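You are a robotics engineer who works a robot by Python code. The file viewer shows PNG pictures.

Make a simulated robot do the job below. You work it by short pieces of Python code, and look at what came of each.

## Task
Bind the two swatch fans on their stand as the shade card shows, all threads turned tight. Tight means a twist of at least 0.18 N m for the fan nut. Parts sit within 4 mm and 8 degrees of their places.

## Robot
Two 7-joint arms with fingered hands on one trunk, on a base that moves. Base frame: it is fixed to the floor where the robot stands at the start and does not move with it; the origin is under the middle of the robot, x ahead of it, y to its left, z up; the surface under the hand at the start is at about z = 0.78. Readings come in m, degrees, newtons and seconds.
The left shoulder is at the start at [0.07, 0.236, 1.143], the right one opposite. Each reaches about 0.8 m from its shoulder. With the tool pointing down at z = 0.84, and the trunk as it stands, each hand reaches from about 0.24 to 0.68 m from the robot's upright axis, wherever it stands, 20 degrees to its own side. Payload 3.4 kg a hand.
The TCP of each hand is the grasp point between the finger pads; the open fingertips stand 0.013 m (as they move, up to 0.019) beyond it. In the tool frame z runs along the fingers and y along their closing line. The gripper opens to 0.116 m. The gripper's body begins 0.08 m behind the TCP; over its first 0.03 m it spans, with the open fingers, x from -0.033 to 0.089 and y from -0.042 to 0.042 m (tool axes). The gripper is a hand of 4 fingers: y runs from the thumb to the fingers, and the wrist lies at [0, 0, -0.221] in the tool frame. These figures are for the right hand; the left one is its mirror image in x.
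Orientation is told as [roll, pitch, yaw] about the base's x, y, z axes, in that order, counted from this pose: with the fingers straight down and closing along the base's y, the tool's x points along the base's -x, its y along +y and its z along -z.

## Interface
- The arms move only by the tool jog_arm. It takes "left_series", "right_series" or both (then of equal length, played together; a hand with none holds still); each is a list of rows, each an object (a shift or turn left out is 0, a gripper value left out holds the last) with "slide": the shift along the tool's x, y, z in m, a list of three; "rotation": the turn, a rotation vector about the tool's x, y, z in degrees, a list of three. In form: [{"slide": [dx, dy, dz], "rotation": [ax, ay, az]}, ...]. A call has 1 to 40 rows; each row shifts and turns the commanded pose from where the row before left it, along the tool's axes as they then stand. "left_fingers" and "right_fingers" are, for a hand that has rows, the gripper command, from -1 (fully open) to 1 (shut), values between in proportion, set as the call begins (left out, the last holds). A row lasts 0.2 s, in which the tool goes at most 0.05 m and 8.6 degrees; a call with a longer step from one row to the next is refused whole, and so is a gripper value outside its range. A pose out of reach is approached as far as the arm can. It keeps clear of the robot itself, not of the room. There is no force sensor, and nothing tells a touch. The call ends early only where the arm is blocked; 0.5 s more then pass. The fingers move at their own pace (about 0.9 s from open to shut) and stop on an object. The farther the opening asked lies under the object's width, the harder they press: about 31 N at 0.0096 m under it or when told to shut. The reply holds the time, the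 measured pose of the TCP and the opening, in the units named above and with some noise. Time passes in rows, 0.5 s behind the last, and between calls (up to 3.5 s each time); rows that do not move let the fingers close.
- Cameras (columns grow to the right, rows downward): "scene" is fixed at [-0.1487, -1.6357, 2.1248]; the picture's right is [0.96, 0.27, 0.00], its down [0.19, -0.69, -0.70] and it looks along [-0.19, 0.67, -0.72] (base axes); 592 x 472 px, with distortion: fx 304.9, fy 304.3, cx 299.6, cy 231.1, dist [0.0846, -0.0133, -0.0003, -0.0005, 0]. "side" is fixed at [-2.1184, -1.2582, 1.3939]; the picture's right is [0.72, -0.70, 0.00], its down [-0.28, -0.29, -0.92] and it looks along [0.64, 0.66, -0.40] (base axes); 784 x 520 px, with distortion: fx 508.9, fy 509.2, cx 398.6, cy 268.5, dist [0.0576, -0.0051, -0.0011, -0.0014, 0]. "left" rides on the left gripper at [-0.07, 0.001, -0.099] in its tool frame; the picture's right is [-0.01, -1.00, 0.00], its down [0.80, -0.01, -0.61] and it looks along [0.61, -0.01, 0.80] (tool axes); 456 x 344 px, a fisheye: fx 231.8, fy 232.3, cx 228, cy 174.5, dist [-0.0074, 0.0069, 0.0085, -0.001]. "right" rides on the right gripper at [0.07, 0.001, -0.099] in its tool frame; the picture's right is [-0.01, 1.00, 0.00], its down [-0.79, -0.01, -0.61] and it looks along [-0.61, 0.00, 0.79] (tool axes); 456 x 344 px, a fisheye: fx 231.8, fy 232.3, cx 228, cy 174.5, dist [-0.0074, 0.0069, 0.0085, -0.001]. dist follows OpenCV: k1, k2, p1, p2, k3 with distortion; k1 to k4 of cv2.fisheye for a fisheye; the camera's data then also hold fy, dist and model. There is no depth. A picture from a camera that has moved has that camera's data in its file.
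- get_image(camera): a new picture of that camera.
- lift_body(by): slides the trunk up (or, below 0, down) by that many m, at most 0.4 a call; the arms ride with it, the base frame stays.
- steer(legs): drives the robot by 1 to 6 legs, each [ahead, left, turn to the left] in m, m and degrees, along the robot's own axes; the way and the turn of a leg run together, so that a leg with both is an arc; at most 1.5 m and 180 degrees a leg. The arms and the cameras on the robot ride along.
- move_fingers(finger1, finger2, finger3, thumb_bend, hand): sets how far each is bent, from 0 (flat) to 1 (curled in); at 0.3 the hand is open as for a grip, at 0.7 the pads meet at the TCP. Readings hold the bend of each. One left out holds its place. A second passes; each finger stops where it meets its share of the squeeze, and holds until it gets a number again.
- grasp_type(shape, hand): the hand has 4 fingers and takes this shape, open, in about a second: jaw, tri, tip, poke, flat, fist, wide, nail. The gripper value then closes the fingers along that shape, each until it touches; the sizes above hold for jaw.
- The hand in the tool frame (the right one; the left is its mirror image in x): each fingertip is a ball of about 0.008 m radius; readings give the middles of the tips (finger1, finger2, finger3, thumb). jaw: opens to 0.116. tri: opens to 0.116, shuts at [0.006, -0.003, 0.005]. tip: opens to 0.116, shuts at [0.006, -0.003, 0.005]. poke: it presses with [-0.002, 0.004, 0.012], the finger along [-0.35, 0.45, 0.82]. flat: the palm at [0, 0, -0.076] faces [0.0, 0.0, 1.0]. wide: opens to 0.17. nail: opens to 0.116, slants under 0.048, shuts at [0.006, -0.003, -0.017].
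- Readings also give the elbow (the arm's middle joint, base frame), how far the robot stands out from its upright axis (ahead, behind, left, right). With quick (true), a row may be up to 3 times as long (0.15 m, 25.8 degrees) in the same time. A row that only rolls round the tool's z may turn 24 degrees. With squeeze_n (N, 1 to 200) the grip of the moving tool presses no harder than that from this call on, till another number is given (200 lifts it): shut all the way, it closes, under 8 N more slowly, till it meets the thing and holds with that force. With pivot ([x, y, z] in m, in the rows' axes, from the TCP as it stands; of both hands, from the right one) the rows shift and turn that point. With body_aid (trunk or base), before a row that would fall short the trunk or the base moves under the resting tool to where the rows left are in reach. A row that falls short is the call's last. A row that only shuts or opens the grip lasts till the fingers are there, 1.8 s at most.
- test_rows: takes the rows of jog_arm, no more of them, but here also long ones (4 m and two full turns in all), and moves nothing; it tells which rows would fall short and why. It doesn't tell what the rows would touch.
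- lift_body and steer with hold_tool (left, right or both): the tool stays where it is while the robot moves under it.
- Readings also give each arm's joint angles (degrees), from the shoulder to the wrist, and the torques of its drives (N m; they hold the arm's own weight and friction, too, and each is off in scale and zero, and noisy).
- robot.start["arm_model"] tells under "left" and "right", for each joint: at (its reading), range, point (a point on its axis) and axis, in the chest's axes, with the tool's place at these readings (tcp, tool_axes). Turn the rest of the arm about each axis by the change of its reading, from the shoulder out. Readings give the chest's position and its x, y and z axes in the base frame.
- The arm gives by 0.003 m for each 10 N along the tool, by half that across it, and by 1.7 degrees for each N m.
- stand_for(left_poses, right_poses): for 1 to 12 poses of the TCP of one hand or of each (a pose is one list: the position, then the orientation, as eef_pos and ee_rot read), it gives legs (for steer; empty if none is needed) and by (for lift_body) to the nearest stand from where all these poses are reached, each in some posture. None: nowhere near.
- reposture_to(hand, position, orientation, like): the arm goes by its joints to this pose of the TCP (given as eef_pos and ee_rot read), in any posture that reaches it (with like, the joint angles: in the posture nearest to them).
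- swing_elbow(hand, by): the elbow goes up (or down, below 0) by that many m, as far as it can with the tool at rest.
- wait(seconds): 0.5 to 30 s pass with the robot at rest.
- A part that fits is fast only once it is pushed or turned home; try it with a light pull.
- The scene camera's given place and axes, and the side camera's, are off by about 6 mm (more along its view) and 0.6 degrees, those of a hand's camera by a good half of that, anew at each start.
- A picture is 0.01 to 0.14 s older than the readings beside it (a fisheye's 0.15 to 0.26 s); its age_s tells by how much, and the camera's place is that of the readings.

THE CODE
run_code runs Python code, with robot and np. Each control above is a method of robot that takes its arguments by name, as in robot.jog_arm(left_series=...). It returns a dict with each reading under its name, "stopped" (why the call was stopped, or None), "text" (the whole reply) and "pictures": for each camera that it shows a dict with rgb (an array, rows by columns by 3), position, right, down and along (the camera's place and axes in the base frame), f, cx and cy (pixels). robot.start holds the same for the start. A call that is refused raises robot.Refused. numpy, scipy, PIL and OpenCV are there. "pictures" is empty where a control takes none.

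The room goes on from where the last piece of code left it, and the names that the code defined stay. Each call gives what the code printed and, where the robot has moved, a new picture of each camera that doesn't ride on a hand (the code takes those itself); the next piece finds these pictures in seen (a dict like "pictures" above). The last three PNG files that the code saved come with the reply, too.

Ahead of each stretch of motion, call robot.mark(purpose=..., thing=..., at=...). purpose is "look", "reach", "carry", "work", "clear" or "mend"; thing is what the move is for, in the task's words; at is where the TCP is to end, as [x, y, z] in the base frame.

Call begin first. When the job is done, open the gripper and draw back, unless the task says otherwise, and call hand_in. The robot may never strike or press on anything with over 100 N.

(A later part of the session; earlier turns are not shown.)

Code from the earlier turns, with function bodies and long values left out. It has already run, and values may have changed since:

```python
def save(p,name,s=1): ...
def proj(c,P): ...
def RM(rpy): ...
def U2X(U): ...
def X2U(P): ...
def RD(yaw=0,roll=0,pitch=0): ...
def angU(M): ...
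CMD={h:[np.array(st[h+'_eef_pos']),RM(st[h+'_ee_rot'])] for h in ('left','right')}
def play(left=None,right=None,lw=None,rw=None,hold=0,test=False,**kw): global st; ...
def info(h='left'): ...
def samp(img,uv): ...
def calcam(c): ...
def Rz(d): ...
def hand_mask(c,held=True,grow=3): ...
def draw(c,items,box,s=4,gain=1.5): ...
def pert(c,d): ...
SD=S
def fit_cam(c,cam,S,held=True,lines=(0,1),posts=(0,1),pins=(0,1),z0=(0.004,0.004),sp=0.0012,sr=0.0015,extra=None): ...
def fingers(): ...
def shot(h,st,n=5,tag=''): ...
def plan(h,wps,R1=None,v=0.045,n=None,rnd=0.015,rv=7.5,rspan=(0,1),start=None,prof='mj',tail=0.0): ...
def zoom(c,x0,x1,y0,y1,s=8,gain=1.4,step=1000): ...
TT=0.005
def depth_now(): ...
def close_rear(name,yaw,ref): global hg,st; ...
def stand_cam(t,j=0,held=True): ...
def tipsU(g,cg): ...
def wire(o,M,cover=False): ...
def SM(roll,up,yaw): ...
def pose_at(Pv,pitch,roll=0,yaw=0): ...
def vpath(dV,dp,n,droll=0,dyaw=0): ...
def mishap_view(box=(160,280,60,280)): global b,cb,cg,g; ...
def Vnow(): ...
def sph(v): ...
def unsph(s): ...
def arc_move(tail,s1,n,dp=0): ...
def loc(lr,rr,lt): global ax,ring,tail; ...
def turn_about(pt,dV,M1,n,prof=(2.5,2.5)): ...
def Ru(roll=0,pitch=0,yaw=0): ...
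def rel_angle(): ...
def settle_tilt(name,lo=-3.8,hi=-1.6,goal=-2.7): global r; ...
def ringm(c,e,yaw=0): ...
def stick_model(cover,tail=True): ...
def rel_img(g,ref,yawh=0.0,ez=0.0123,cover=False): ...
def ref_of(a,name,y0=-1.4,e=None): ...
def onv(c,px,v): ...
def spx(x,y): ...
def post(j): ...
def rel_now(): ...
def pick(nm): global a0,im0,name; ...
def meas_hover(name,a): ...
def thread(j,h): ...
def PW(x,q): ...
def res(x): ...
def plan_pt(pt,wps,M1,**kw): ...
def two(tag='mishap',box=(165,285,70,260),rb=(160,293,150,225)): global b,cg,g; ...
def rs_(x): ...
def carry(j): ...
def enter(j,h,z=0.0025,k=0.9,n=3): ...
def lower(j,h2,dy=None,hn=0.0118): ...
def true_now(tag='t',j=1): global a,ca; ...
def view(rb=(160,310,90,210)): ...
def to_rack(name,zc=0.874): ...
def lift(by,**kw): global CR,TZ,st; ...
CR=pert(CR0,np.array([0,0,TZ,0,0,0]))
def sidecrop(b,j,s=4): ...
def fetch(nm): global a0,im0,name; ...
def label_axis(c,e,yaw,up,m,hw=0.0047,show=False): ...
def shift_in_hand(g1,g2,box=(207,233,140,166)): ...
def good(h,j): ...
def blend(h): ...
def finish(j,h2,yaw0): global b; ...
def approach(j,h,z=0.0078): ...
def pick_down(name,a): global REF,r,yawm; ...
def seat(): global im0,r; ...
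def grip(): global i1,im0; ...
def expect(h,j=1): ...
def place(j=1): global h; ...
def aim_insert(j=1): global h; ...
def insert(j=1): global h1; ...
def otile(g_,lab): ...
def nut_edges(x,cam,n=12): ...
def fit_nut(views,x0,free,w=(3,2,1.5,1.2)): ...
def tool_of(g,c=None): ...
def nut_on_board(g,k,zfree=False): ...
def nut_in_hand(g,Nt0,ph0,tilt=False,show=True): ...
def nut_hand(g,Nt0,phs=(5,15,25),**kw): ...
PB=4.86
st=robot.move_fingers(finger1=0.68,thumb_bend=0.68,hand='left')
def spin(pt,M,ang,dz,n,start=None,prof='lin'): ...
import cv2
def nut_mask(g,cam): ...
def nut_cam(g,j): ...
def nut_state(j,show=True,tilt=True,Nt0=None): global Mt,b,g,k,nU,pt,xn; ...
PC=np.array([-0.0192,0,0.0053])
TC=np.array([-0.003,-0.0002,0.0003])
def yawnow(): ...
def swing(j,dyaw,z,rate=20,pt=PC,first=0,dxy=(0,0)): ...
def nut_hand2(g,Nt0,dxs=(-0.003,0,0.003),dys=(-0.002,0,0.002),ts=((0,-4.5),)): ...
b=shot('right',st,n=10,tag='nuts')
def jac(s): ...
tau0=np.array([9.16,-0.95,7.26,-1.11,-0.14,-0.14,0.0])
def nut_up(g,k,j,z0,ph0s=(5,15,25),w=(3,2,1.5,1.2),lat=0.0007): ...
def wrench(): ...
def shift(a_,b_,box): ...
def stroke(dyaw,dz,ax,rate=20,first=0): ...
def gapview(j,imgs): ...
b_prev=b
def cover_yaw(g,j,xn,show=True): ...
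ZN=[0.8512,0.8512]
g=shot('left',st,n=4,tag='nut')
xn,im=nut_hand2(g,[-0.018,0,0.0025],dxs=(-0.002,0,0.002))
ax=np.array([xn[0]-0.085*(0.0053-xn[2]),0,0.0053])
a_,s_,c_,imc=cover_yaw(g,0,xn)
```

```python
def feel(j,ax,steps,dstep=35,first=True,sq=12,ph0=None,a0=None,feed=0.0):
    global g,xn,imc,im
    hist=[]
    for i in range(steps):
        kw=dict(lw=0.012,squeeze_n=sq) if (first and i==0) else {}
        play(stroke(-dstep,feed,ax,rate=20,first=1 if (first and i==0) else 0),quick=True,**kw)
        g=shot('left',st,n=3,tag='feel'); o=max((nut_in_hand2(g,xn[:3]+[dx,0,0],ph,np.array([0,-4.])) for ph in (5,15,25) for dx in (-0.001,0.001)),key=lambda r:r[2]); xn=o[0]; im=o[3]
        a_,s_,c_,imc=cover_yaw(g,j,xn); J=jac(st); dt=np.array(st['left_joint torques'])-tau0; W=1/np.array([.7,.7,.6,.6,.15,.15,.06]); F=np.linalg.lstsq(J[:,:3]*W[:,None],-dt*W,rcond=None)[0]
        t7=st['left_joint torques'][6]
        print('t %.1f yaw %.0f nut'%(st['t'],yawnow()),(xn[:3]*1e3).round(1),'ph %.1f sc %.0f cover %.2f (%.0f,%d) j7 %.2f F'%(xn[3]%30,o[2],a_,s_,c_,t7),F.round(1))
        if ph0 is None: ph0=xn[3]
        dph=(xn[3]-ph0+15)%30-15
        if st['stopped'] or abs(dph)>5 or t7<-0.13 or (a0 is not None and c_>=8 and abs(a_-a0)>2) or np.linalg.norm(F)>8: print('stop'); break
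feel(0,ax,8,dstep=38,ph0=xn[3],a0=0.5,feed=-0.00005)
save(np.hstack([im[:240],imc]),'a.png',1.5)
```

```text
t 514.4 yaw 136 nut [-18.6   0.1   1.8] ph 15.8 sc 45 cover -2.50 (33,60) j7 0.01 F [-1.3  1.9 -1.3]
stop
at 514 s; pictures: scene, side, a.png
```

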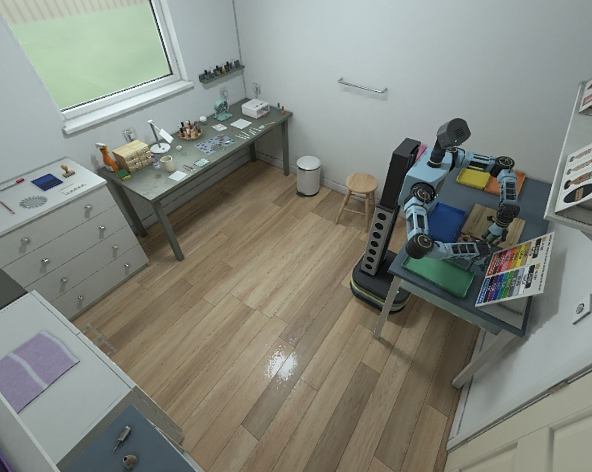

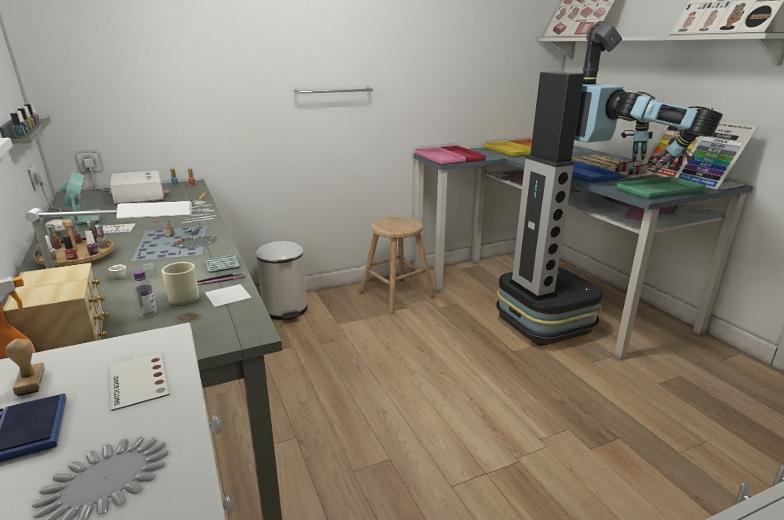

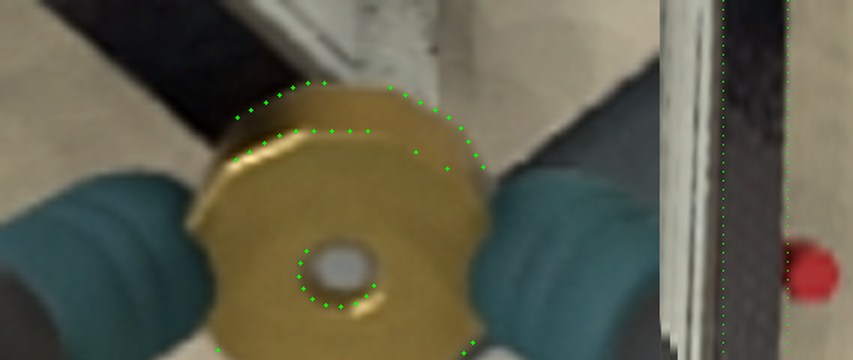

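```python
def cover_yaw(g,j,xn,rng=8):
    c0=calcam(g); pt,Mt=tool_of(g,c0); n_=X2U(pt+Mt@xn[:3]); P=post(j)
    c=pert(c0,np.r_[U2X(np.r_[P[:2]-n_[:2],ZN[j]-n_[2]]),0,0,0]); m=hand_mask(c,grow=1); cv=X2U(c['position'])[1]-P[1]
    rr=np.arange(0.020,0.080,0.002); oo=np.arange(-0.016,0.01601,0.00025)
    zz=np.where((oo*np.sign(cv)>0)&(abs(cv)>0.006),0.8321,0.8371)
    def grid(a,zz):
        d=Rz(SD['yaw']+a); Q=np.stack(np.broadcast_arrays(-rr[:,None],oo[None,:],zz[None,:]),-1)@d.T+np.r_[P[:2],0]; p=proj(c,U2X(Q.reshape(-1,3))).reshape(len(rr),len(oo),2)
        ok=(p[...,0]>2)&(p[...,0]<453)&(p[...,1]>2)&(p[...,1]<341); pi=np.clip(p.astype(int),0,[455,343]); ok&=m[pi[...,1],pi[...,0]]==0
        return samp(g['rgb'],np.clip(p,1,[454,342])),ok
    out=[]
    for a in np.arange(-rng,rng+.01,0.25):
        col,ok=grid(a,zz); L=col.max(-1); sc=0;cnt=0
        for s in (-1,1):
            i_in=(s*oo>0.004)&(s*oo<=0.0055); i_out=(s*oo>0.0055)&(s*oo<=0.007); v=ok[:,i_in|i_out].all(1)
            sc+=(L[v][:,i_out].mean(1)-L[v][:,i_in].mean(1)).sum() if v.any() else 0; cnt+=v.sum()
        out.append((sc/max(cnt,8),a,cnt))
    o=max(out); col,ok=grid(0,np.full(len(oo),0.8371)); im=cv2.resize(np.clip(col*1.8*(0.4+0.6*ok[...,None]),0,255).astype(np.uint8),(len(oo),len(rr)*8),interpolation=cv2.INTER_CUBIC)[:,::-1].copy()
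    for s in (-0.0055,0.0055): im[::6,int((s+0.016)/0.00025)]=(0,255,0)
    return o[1],o[0],o[2],im
print(cover_yaw(g,0,xn)[:3])
feel(0,ax,7,dstep=39,first=False,ph0=xn[3],a0=-0.7,feed=-0.00005)
save(np.hstack([im[:240],imc]),'a.png',1.5)
```

```text
(np.float64(-1.25), np.float64(38.21953404535784), np.int64(60))
t 515.8 yaw 97 nut [-17.9   0.2   2.8] ph 12.7 sc 51 cover -1.00 (37,51) j7 -0.04 F [-0.5  1.  -1.2]
t 517.2 yaw 58 nut [-17.7   0.    3. ] ph 12.4 sc 56 cover 6.50 (0,3) j7 -0.02 F [ 1.1  0.2 -2.4]
t 518.6 yaw 19 nut [-17.8   0.5   3.2] ph 10.4 sc 38 cover -1.50 (34,34) j7 -0.13 F [ 0.8  1.3 -2.1]
stop
at 519 s; pictures: scene, side, a.png
```

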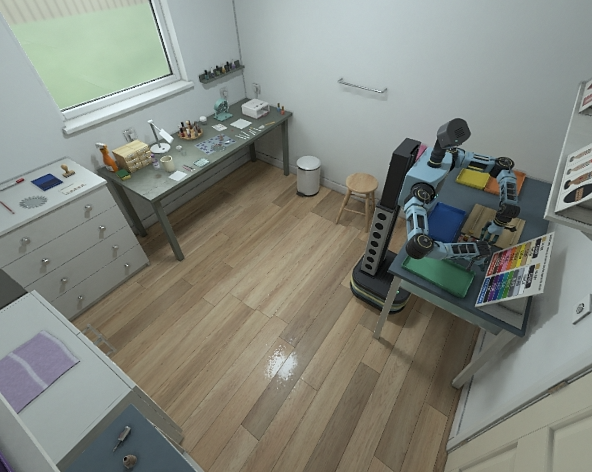

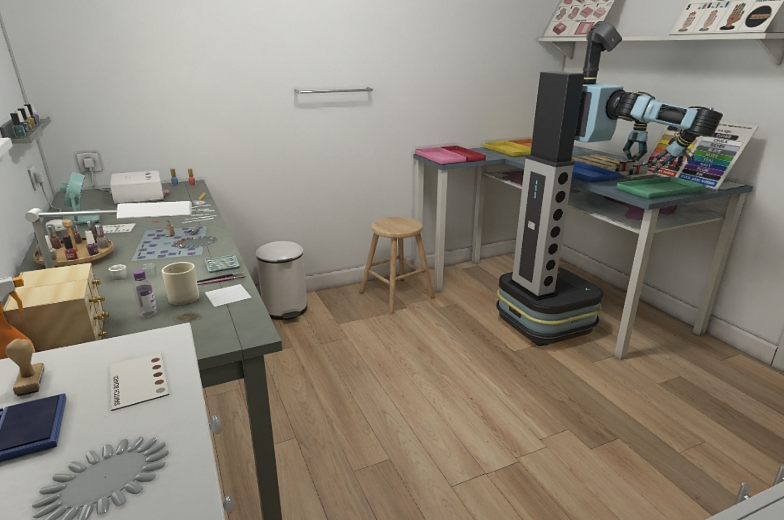

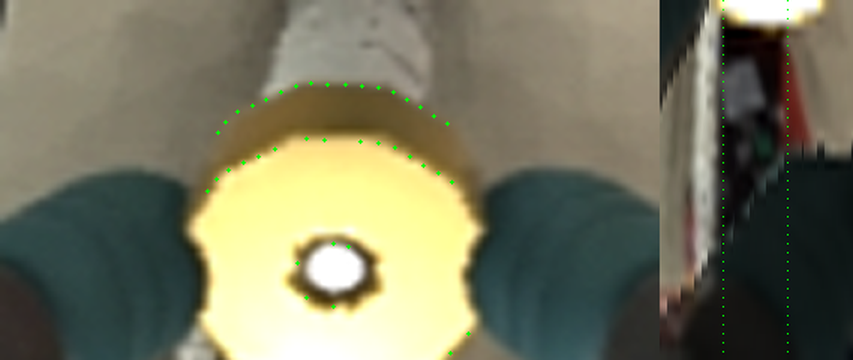

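```python
feel(0,ax,1,dstep=20,first=False,ph0=12.5,a0=-1.2)
r=[st['left_joint torques'][6]]
st=robot.wait(seconds=0.5); r.append(st['left_joint torques'][6]); print(r); info()
save(np.hstack([im[:240],imc]),'a.png',1.5)
```

```text
t 519.8 yaw -1 nut [-18.    0.3   1.9] ph 12.1 sc 42 cover -1.75 (24,27) j7 -0.05 F [-0.8  0.7 -2.3]
[-0.05, -0.01]
t 520.3 left U [ 0.5639 -0.0297  0.8545] ang [ 0.1  5.2 -0.7] err mm [-0.3  1.2 -1.1] w 0.018 bend [0.63, 0.72, 0.72, 0.63]
at 520 s; pictures: scene, side, a.png
```

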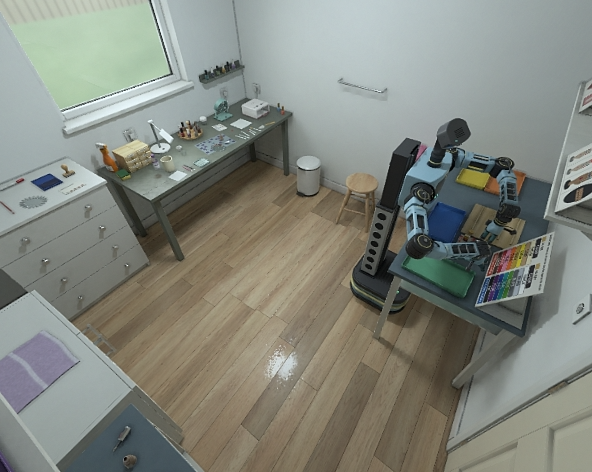

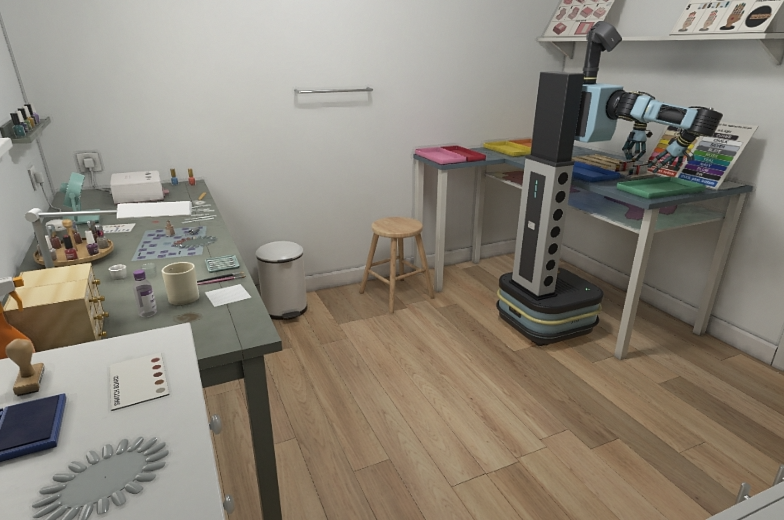

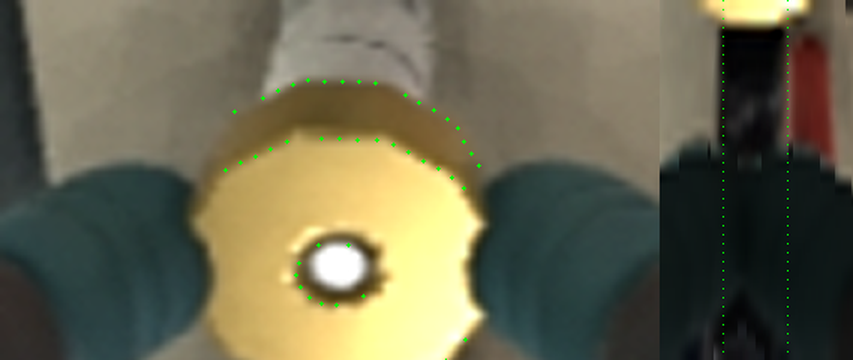

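```python
feel(0,ax,4,dstep=35,first=False,ph0=12.3,a0=-1.2)
b=shot('right',st,n=6,tag='nuts')
save(np.hstack([im[:240],imc]),'a.png',1.5); save(gapview(0,[b_prev,b]),'b.png')
```

```text
t 521.8 yaw -36 nut [-17.8   0.1   2.8] ph 15.3 sc 53 cover -2.75 (40,25) j7 0.03 F [-0.3  1.   0. ]
t 523.3 yaw -71 nut [-17.7  -0.3   2.5] ph 17.6 sc 49 cover 2.75 (1,10) j7 -0.17 F [-0.6 -0.1  0. ]
stop
at 523 s; pictures: scene, side, a.png, b.png
```

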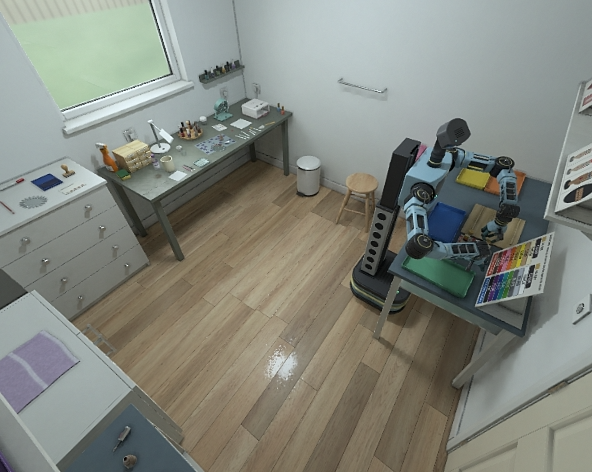

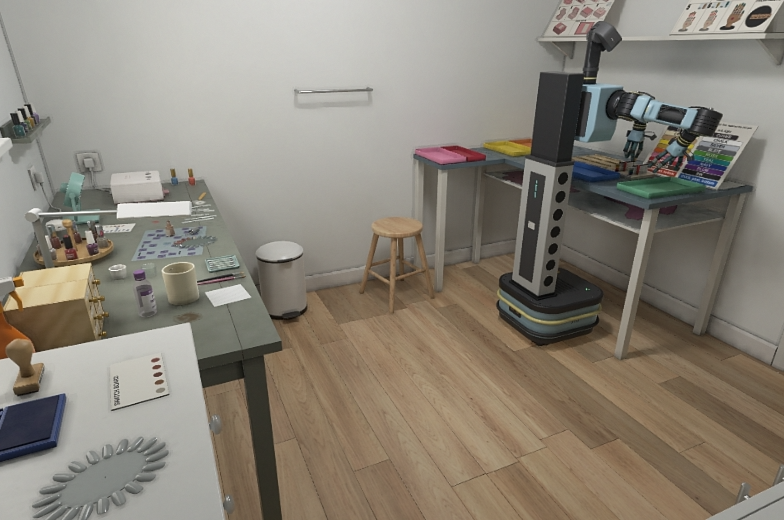

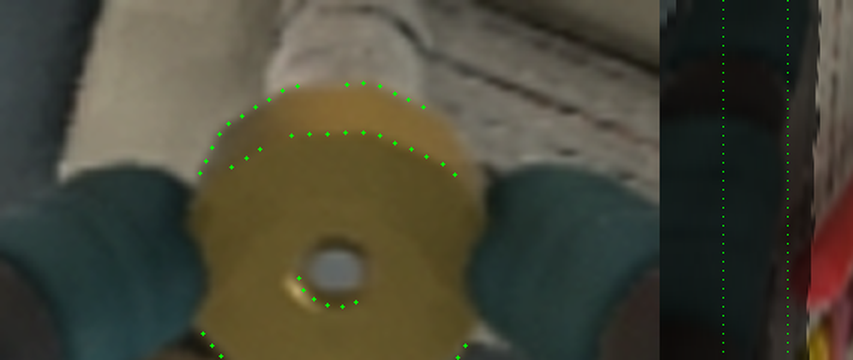

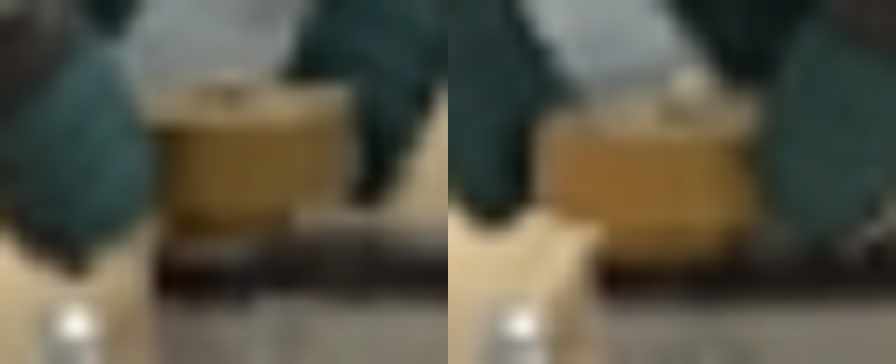

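```python
r=[st['left_joint torques'][6]]
for i in range(2): st=robot.wait(seconds=0.5); r.append(st['left_joint torques'][6])
print(r); info()
g=shot('left',st,n=5,tag='feel')
save(zoom(g,100,400,40,260,3,1.6),'a.png')
save(np.ascontiguousarray(zoom(b,170,310,180,235,7,1.5)[::-1]),'b.png')
```

```text
[-0.17, -0.12, -0.06]
t 524.3 left U [ 0.5765 -0.014   0.8543] ang [ -0.3   4.8 -71. ] err mm [-0.1 -0.2 -1.3] w 0.018 bend [0.64, 0.72, 0.72, 0.63]
at 524 s; pictures: scene, side, a.png, b.png
```

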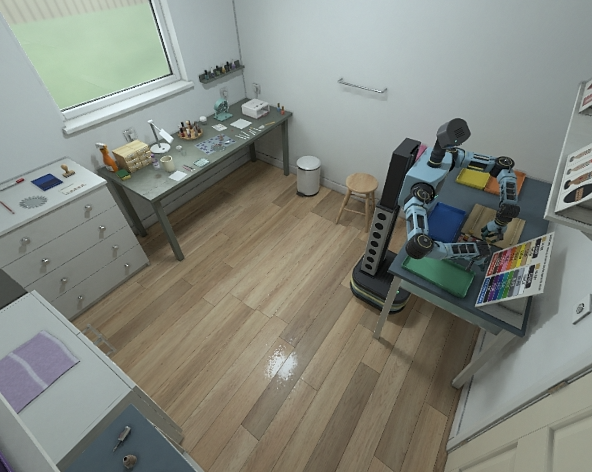

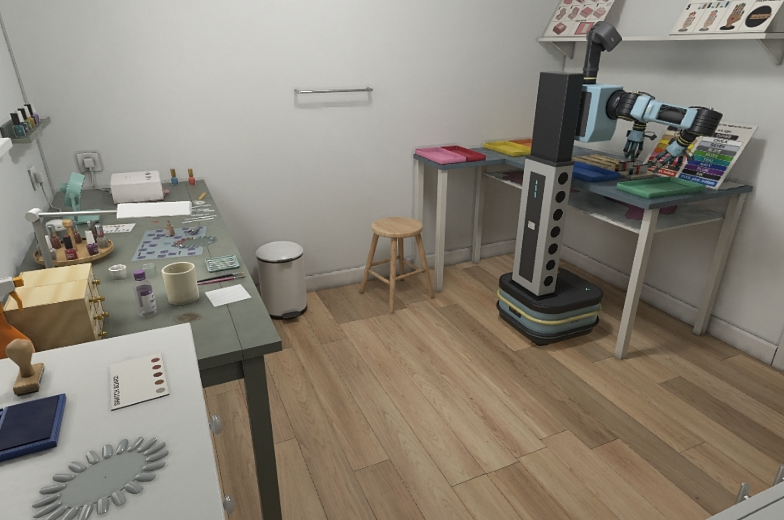

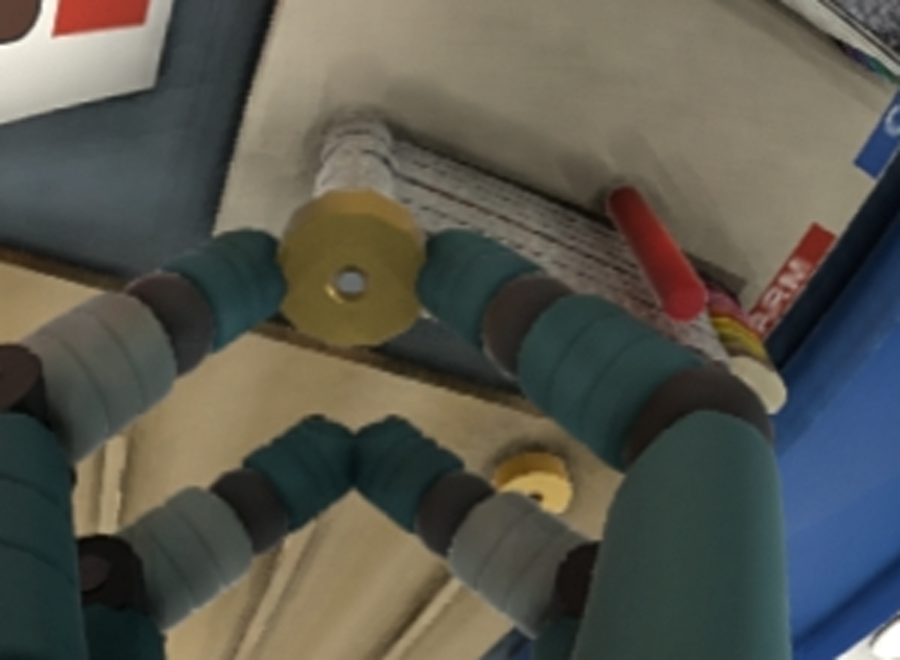

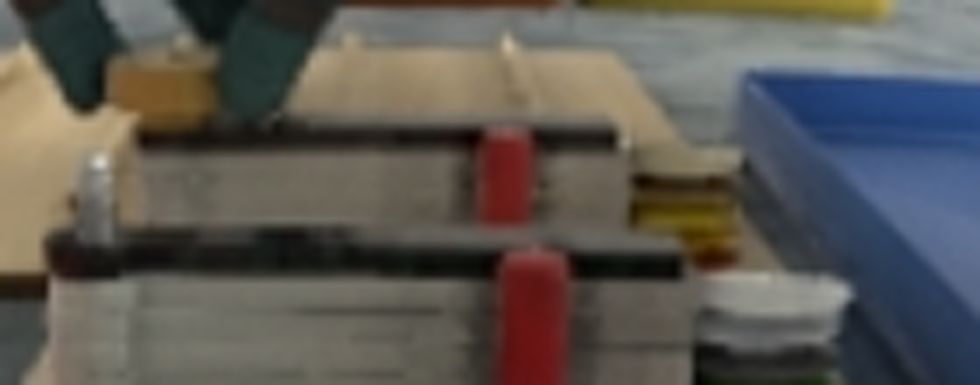

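```python
b_seat=b
def tighten(j,d,sq=None,nw=2,box=(252,266,212,221)):
    global g,b,xn,st,im,imc
    kw=dict(lw=0.012,squeeze_n=sq) if sq else {}
    play(stroke(-d,0,ax,rate=8,first=1 if sq else 0),**kw); r=[st['left_joint torques'][6]]
    for i in range(nw): st=robot.wait(seconds=0.5); r.append(st['left_joint torques'][6])
    g=shot('left',st,n=4,tag='tight'); b=shot('right',st,n=5,tag='nuts')
    o=max((nut_in_hand2(g,xn[:3]+[dx,0,0],ph,np.array([0,-4.])) for ph in (5,15,25) for dx in (-0.001,0.001)),key=lambda r:r[2]); xn=o[0]; im=o[3]
    a_,s_,c_,imc=cover_yaw(g,j,xn,rng=14); ya=angU(RM(st['left_ee_rot']))[2]
    print('t %.1f yaw %.1f nut'%(st['t'],ya),(xn[:3]*1e3).round(1),'ph %.1f world %.1f sc %.0f cover %.2f (%.0f,%d)'%(xn[3]%30,(xn[3]+ya)%30,o[2],a_,s_,c_),'j7',r,'mean %.2f'%np.mean(r)); wrench(); print(fingers())
tighten(0,12)
save(np.vstack([np.ascontiguousarray(zoom(c,170,310,190,232,7,1.5)[::-1]) for c in (b_seat,b)]),'b.png')
save(zoom(g,150,400,70,230,3,1.6),'a.png')
```

```text
t 526.8 yaw -82.6 nut [-17.3   0.3   2.3] ph 22.9 world 0.3 sc 57 cover -6.25 (26,19) j7 [-0.32, -0.25, -0.25] mean -0.27
F [1.2 0.4 0.9] j7 -0.25
[[18.2, 3.3], [6.0, -0.1], [-5.9, 0.3], [-17.3, 3.9]]
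at 527 s; pictures: scene, side, b.png, a.png
```

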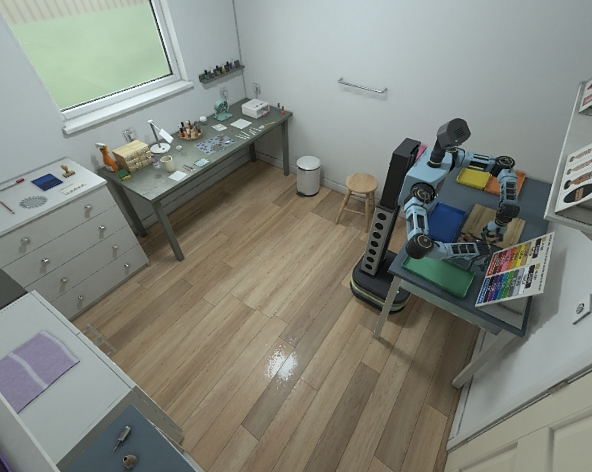

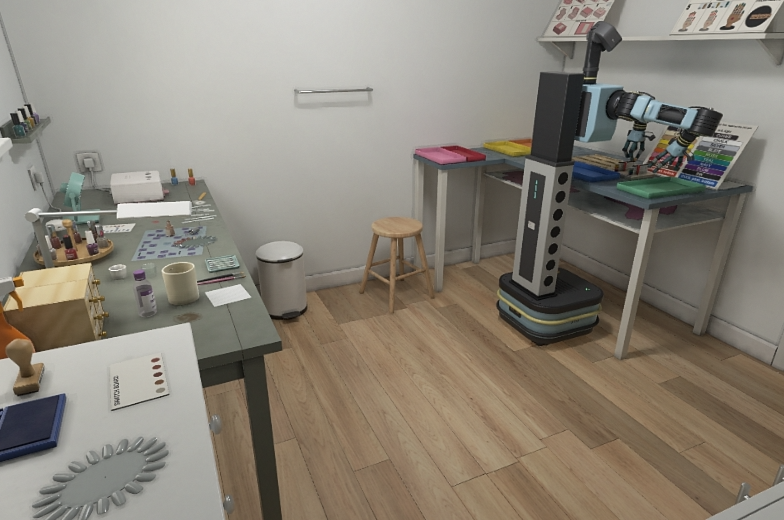

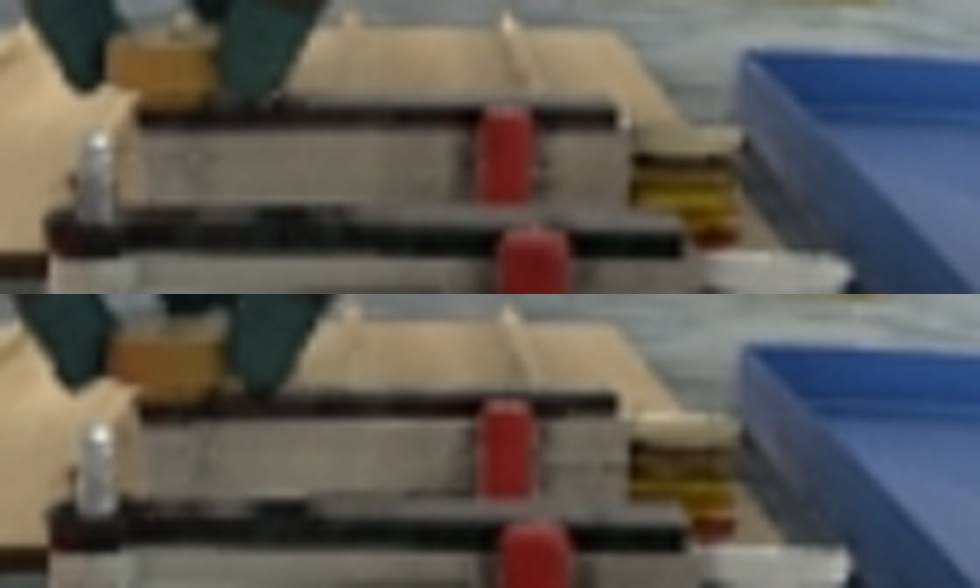

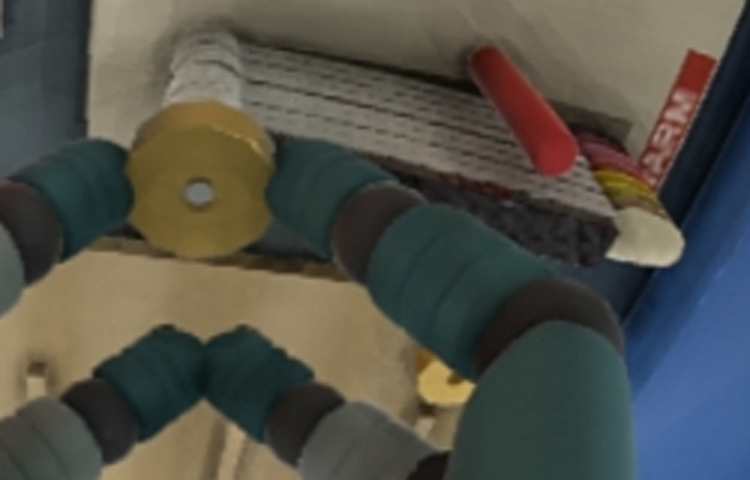

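```python
print(TT)
g=shot('left',st,n=10,tag='tight')
k,xk,med,(pe0,q0)=nut_cam(g,0); print(xk*1e3,med)
def stack_lines(c,j,a,levels,side=-1):
    it=[]
    for n in levels:
        P=np.array([[-r,side*0.0055,0] for r in np.arange(0.012,0.086,0.002)])@Rz(SD['yaw']+a).T+np.r_[post(j)[:2],SD['z']+0.005*n]
        it.append(proj(c,U2X(P)))
    return np.vstack(it)
im=draw(g,[(stack_lines(k,0,0,(0,)),(0,255,0)),(stack_lines(k,0,-5,(0,4,8,9)),(255,255,0)),(pe0,(255,0,0))],(200,400,60,190),5,1.9); save(im,'a.png')
save(zoom(g,200,400,60,190,5,1.9),'b.png')
```

```text
0.005
[-3.1021  0.9934 -0.2592 -4.129   0.2297  6.571 ] 0.18236236283141374
at 527 s; pictures: a.png, b.png
```

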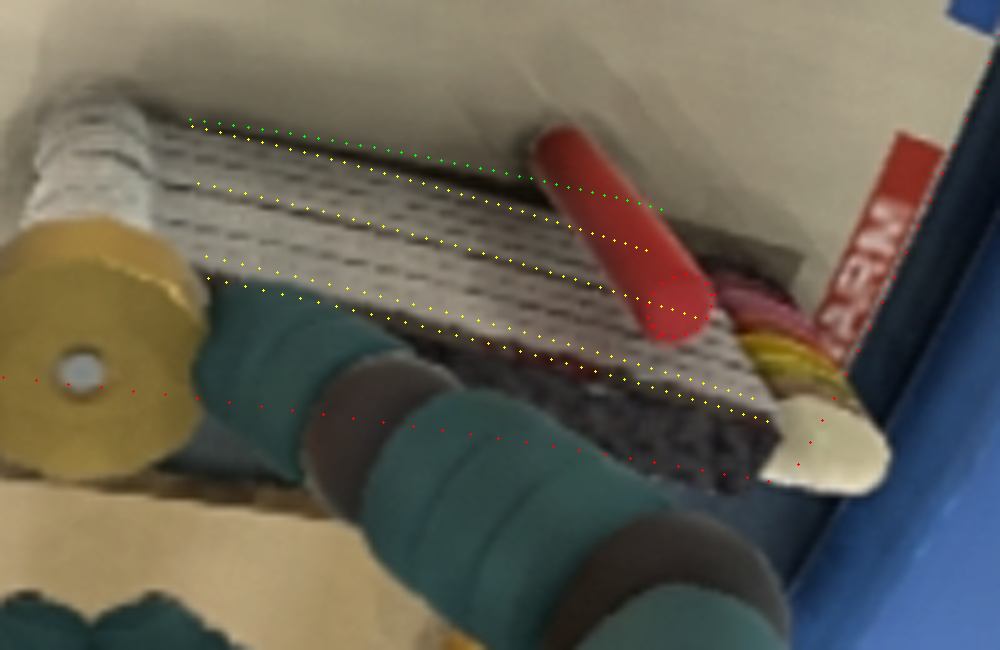

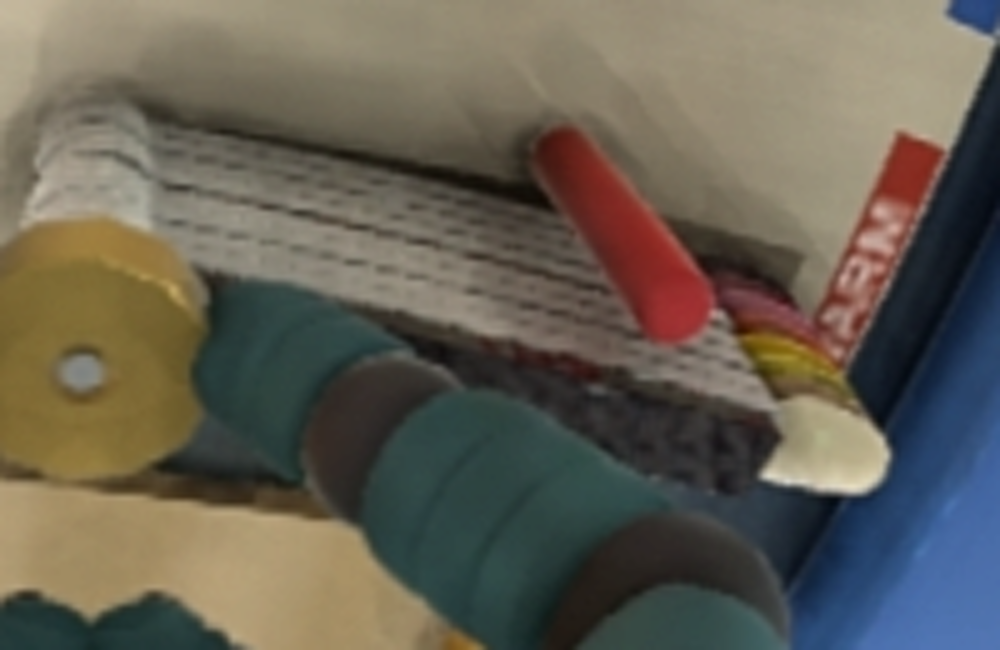

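```python
pR,MR=CMD['right']; print(X2U(pR),angU(MR),X2U(MR[:,0]),X2U(MR[:,2]),st['right_joint angles'],X2U(np.array(st['right_elbow'])),X2U(np.array(st['left_elbow'])),X2U(np.array(st['chest position'])),st['stands out'])
def hand_balls(h,p,M,tips):
    sx=1 if h=='right' else -1; B=[]
    for t in np.array(tips):
        sg=np.sign(t[1]); y=abs(t[1]); kn=np.array([t[0],sg*(0.036+0.38*y),-0.036]); b_=np.array([t[0],sg*0.03,-0.085])
        for f in np.linspace(0,1,6): B+= [np.r_[t+(kn-t)*f,0.0095+0.004*f],np.r_[kn+(b_-kn)*f,0.0135]]
    for x_ in np.linspace(-0.018,0.074,6):
        for y_ in (-0.027,0,0.027):
            for z_ in (-0.095,-0.115): B.append([sx*x_,y_,z_,0.018])
    for z_ in np.linspace(-0.13,-0.25,6): B.append([0,0,z_,0.048])
    B=np.array(B); return np.c_[X2U(p+B[:,:3]@M.T),B[:,3]]
def tips_w(w): y=w/2+0.008; return [[0.019,y,.005],[-0.019,y,.005],[-0.019,-y,.005],[0.019,-y,.005]]
def obst():
    O=[]
    for j in (0,1):
        P=post(j)
        for r in np.arange(0,0.11,0.005):
            for z in np.arange(0.797,0.835,0.005): O.append([P[0]-r,P[1]+(r*0.09 if j==0 and DRAG else 0),z,0.0075])
        for z in np.arange(0.797,0.835,0.005): O.append([P[0]-0.065,P[1]-0.0115,z,0.004])
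        O.append([P[0],P[1],0.844,0.014])
    return np.array(O)
DRAG=True
def dist(A,B): return (np.linalg.norm(A[:,None,:3]-B[None,:,:3],axis=-1)-A[:,None,3]-B[None,:,3]).min()
def check_right(pl,ws,Ls):
    O=obst()
    for i,(p,M) in enumerate(pl):
        B=hand_balls('right',p,M,tips_w(ws[min(i,len(ws)-1)])); low=(B[:,2]-B[:,3]); tray=(B[:,0]<0.44)|(B[:,1]<-0.235)
        card=((0.638+0.5*(B[:,2]-0.772)-B[:,0])*0.89-B[:,3]).min()
        if i%2==0 or i==len(pl)-1: print(i,X2U(p).round(3),'left %.0f fans %.0f low %.3f overtray %.3f card %.0f'%(min(dist(B,L) for L in Ls)*1e3,dist(B,O)*1e3,low.min(),low[tray].min() if tray.any() else 9,card*1e3))
MH=RD(0,0,-28); F2=np.array([-0.019,0,0.005])
def hold_tcp(j,r=0.068,dv=0.0,z=0.833): return np.array([post(j)[0]-r,post(j)[1]+dv,z])-TC-X2U(MH@F2)
tH=hold_tcp(0,dv=-0.004); zH=X2U(MH[:,2]); hov=tH-zH*0.05
print(tH,hov)
plR=plan('right',[np.array([0.47,-0.17,0.895]),hov],MH,rnd=0.05,rv=8)
Lb=hand_balls('left',*CMD['left'],st['left_fingertips'])
check_right(plR,[0.116,0.116,0.1,0.08,0.06],[Lb])
pl2=plan('right',[tH],MH,start=plR[-1]); check_right(pl2,[0.06],[Lb])
print(play(right=plR+pl2,test=True)['text'])
```

```text
[ 0.54   -0.235   0.8535] [ -0. -30.  90.] [ 0.    -0.866 -0.5  ] [-0.     0.5   -0.866] [69.1, 70.1, -84.2, 115.8, -79.4, 60.2, 38.6] [ 0.3136 -0.5414  1.1043] [0.4651 0.2421 1.1407] [ 0.132  -0.0591  1.1425] [0.512, 0.263, 0.366, 0.551]
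[ 0.4951 -0.0351  0.8282] [ 0.4716 -0.0351  0.8723]
0 [ 0.54  -0.235  0.854] left 119 fans 86 low 0.830 overtray 0.830 card 49
2 [ 0.537 -0.232  0.855] left 117 fans 83 low 0.832 overtray 0.832 card 60
4 [ 0.527 -0.223  0.861] left 108 fans 73 low 0.838 overtray 0.838 card 91
6 [ 0.511 -0.208  0.871] left 96 fans 63 low 0.848 overtray 0.854 card 113
8 [ 0.489 -0.185  0.883] left 83 fans 51 low 0.860 overtray 0.879 card 137
10 [ 0.474 -0.15   0.889] left 69 fans 44 low 0.866 overtray 0.866 card 155
12 [ 0.471 -0.112  0.885] left 55 fans 39 low 0.862 overtray 0.862 card 160
14 [ 0.471 -0.078  0.88 ] left 40 fans 18 low 0.857 overtray 0.870 card 163
16 [ 0.471 -0.054  0.875] left 35 fans 20 low 0.853 overtray 0.872 card 166
18 [ 0.472 -0.04   0.873] left 30 fans 22 low 0.850 overtray 0.882 card 168
20 [ 0.472 -0.035  0.872] left 29 fans 23 low 0.850 overtray 0.882 card 168
21 [ 0.472 -0.035  0.872] left 29 fans 23 low 0.850 overtray 0.882 card 168
0 [ 0.477 -0.035  0.863] left 28 fans 16 low 0.840 overtray 0.881 card 160
2 [ 0.495 -0.035  0.828] left 27 fans 8 low 0.805 overtray 0.859 card 128
right hand would fall short: row 10, 11, 12, 13, 14, 15, 16, 17, 18, 19 (row 10: joint 4 at its end (1 is at the shoulder); short by 0.006 m and 2.0 degrees; another posture of the arm reaches the last pose; with body_aid the robot looks for a place from which the rows are in reach)
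right fingertips at the last pose, as now bent (base frame): [[0.464, -0.132, 0.815], [0.496, -0.143, 0.833], [0.451, -0.268, 0.833], [0.42, -0.256, 0.815]]
at 527 s; pictures: scene, side
```

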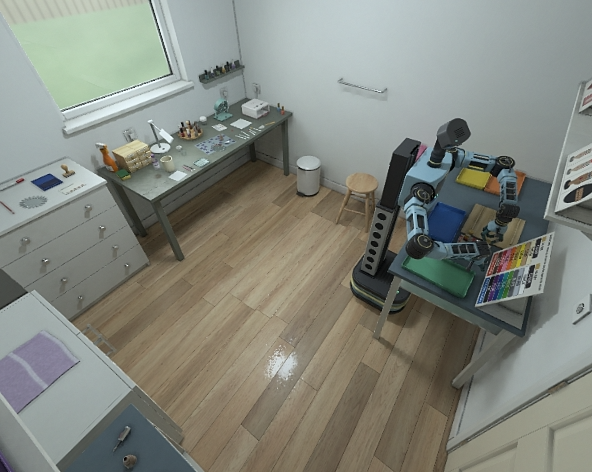

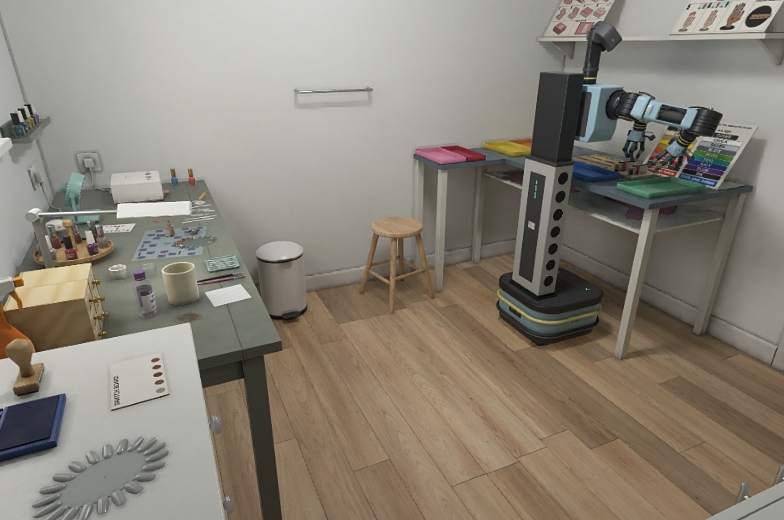

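```python
AR=robot.start['arm_model']['right']; C=np.array(st['chest axes']).T; sh=X2U(np.array(st['chest position'])+C@np.array(AR['point'][1])); print(sh)
def wd(p,M): return np.linalg.norm(X2U(p+M@[0,0,-0.221])-sh)
print([round(wd(*q),3) for q in plR+pl2])
for pit,yw in ((-20,0),(-15,0),(-20,-10),(-24,0)):
    MH=RD(yw,0,pit)
    for j in (0,1):
        tH=hold_tcp(j,dv=-0.004); hov=tH+[-0.008,0,0.036]
        plR=plan('right',[np.array([0.495,-0.17,0.872]),hov],MH,rnd=0.05,rv=8); pl2=plan('right',[tH],MH,start=plR[-1])
        print(pit,yw,j,'min wd %.3f'%min(wd(*q) for q in plR+pl2),'end %.3f'%wd(*pl2[-1]),play(right=plR+pl2,test=True)['text'].split('\n')[0][:230])
```

```text
[ 0.1984 -0.2949  1.1425]
[np.float64(0.359), np.float64(0.357), np.float64(0.352), np.float64(0.343), np.float64(0.33), np.float64(0.313), np.float64(0.293), np.float64(0.27), np.float64(0.247), np.float64(0.23), np.float64(0.22), np.float64(0.221), np.float64(0.231), np.float64(0.246), np.float64(0.262), np.float64(0.279), np.float64(0.293), np.float64(0.304), np.float64(0.312), np.float64(0.317), np.float64(0.319), np.float64(0.319), np.float64(0.324), np.float64(0.339), np.float64(0.345)]
-20 0 0 min wd 0.259 end 0.356 every row is in reach
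-20 0 1 min wd 0.250 end 0.303 every row is in reach
-15 0 0 min wd 0.267 end 0.366 every row is in reach
-15 0 1 min wd 0.261 end 0.314 every row is in reach
-20 -10 0 min wd 0.256 end 0.369 right hand would fall short: row 19, 20, 21, 23 (row 19: joint 6, 7 at its end (1 is at the shoulder); short by 0.005 m and 3.0 degrees; another posture of the arm reaches the last pose; with body_aid the robot looks for a place f
-20 -10 1 min wd 0.249 end 0.314 right hand would fall short: row 23 (row 23: joint 6, 7 at its end (1 is at the shoulder); short by 0.003 m and 1.0 degrees; another posture of the arm reaches the last pose; with body_aid the robot looks for a place from which th
-24 0 0 min wd 0.252 end 0.350 every row is in reach
-24 0 1 min wd 0.242 end 0.295 every row is in reach
at 527 s; pictures: scene, side
```

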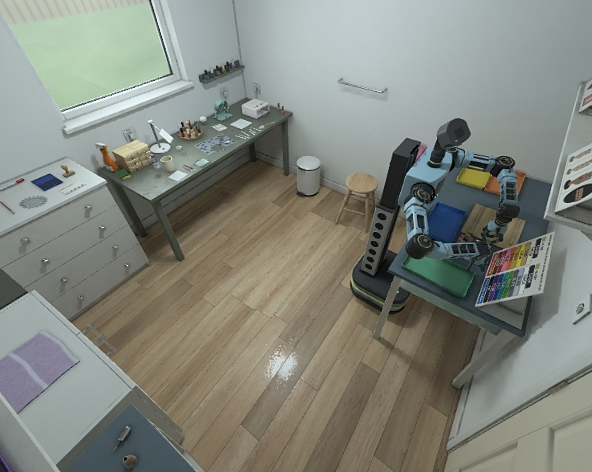

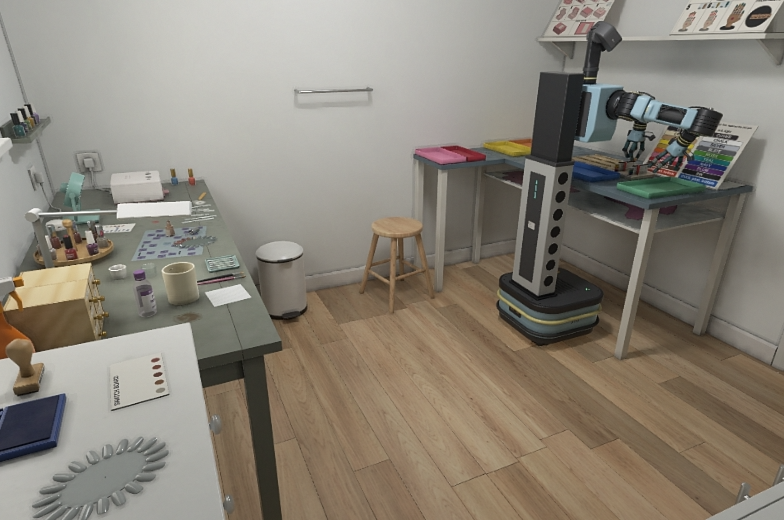

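```python
MH=RD(3,0,-24)
tH=hold_tcp(0,r=0.070,dv=-0.002); hov=tH+[-0.008,0,0.040]
plR=plan('right',[np.array([0.490,-0.17,0.876]),hov],MH,rnd=0.05,rv=8); pl2=plan('right',[tH],MH,start=plR[-1])
check_right(plR,[0.116,0.116,0.1,0.08,0.066],[Lb]); check_right(pl2,[0.066],[Lb])
print(play(right=plR+pl2,test=True)['text'].split('\n')[0])
B=hand_balls('right',*pl2[-1],tips_w(0.066))
for yw in range(-150,181,30):
    M=RD(yw,0,PB); p=U2X(np.r_[post(0)[:2],0.849]-TC)-M@PC
    print(yw,'%.0f'%(dist(B,hand_balls('left',p,M,tips_w(0.04)))*1e3),end='; ')
```

```text
0 [ 0.54  -0.235  0.854] left 119 fans 86 low 0.830 overtray 0.830 card 49
2 [ 0.537 -0.231  0.855] left 117 fans 82 low 0.831 overtray 0.831 card 60
4 [ 0.528 -0.22   0.859] left 106 fans 69 low 0.835 overtray 0.835 card 86
6 [ 0.513 -0.2    0.866] left 93 fans 53 low 0.842 overtray 0.855 card 105
8 [ 0.497 -0.17   0.872] left 75 fans 33 low 0.849 overtray 0.876 card 122
10 [ 0.489 -0.133  0.874] left 57 fans 21 low 0.851 overtray 0.872 card 133
12 [ 0.487 -0.096  0.872] left 35 fans 22 low 0.850 overtray 0.877 card 139
14 [ 0.486 -0.066  0.871] left 30 fans 9 low 0.849 overtray 0.892 card 145
16 [ 0.485 -0.045  0.87 ] left 23 fans 15 low 0.848 overtray 0.900 card 150
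18 [ 0.485 -0.036  0.87 ] left 21 fans 20 low 0.848 overtray 0.908 card 152
20 [ 0.485 -0.034  0.87 ] left 21 fans 21 low 0.848 overtray 0.908 card 152
0 [ 0.489 -0.034  0.85 ] left 25 fans 12 low 0.828 overtray 0.888 card 140
1 [ 0.493 -0.034  0.83 ] left 28 fans 10 low 0.808 overtray 0.868 card 128
every row is in reach
-150 8; -120 24; -90 22; -60 21; -30 19; 0 19; 30 20; 60 20; 90 20; 120 28; 150 9; 180 13;
at 527 s; pictures: scene, side
```

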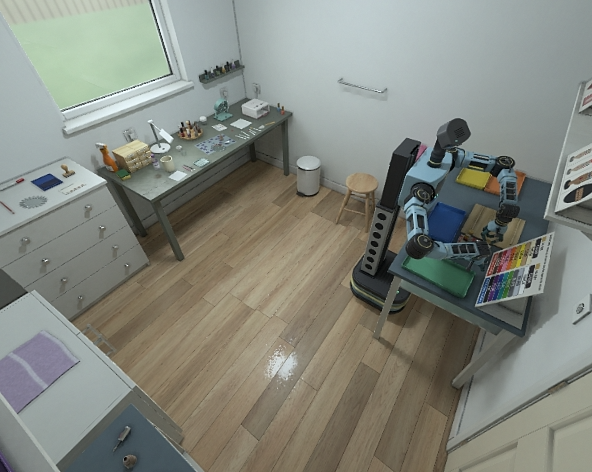

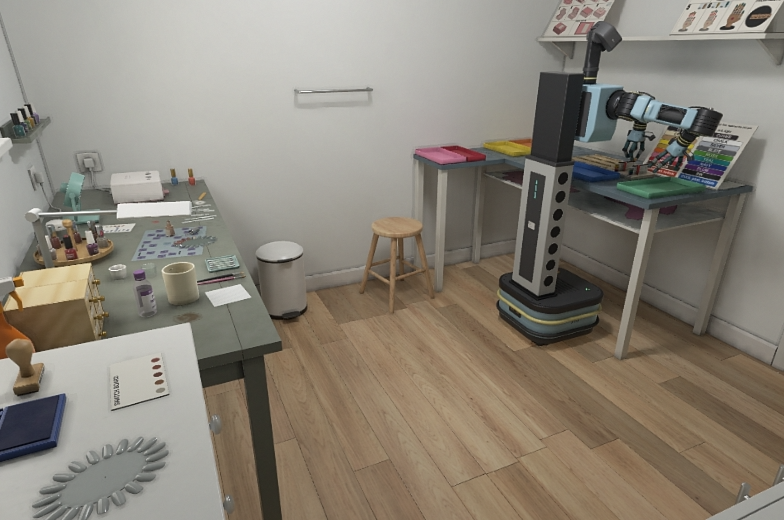

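```python
hov=tH+[-0.009,0,0.043]
plR=plan('right',[np.array([0.490,-0.17,0.879]),hov],MH,rnd=0.05,rv=8)
assert play(right=plR,test=True)['text'].startswith('every')
robot.mark(purpose='reach',thing='WARM swatch fan',at=list(map(float,U2X(tH))))
play(right=plR,rw=0.066)
info('right'); info(); print(st['right_joint angles'],st['chest position'],st['left_joint torques'])
b=shot('right',st,n=6,tag='hold')
kr,xk,med,(pe0,q0)=fit_cam(b,pert(calcam(b),np.r_[U2X(np.array([-0.002,0,0])),0,0,0]),SD,posts=(1,),lines=(),z0=(0.004,0.004),held=False,sp=0.003,sr=0.005); print(xk*1e3,med)
save(draw(b,[(pe0,(255,0,0)),(q0,(0,255,0))],(60,400,0,300),3,1.4),'a.png')
```

```text
t 531.7 right U [ 0.4842 -0.0346  0.8745] ang [ -0.1 -23.8   3.1] err mm [ 0.4 -0.4  2. ] w 0.065 bend [0.48, 0.48, 0.47, 0.48]
t 531.7 left U [ 0.5791 -0.0124  0.8549] ang [ -0.2   5.  -83. ] err mm [-1.3  0.5 -0.7] w 0.0181 bend [0.63, 0.72, 0.72, 0.63]
[46.9, 11.4, -73.7, 123.0, -151.7, 114.6, 172.7] [0.105, -0.0983, 1.1421] [9.11, -0.3, 5.49, -0.84, 0.05, 0.47, -0.12]
[-2.2638  1.1856  0.8139 -3.0296 -2.7701 10.7178] 0.1836901551579117
at 532 s; pictures: scene, side, a.png
```

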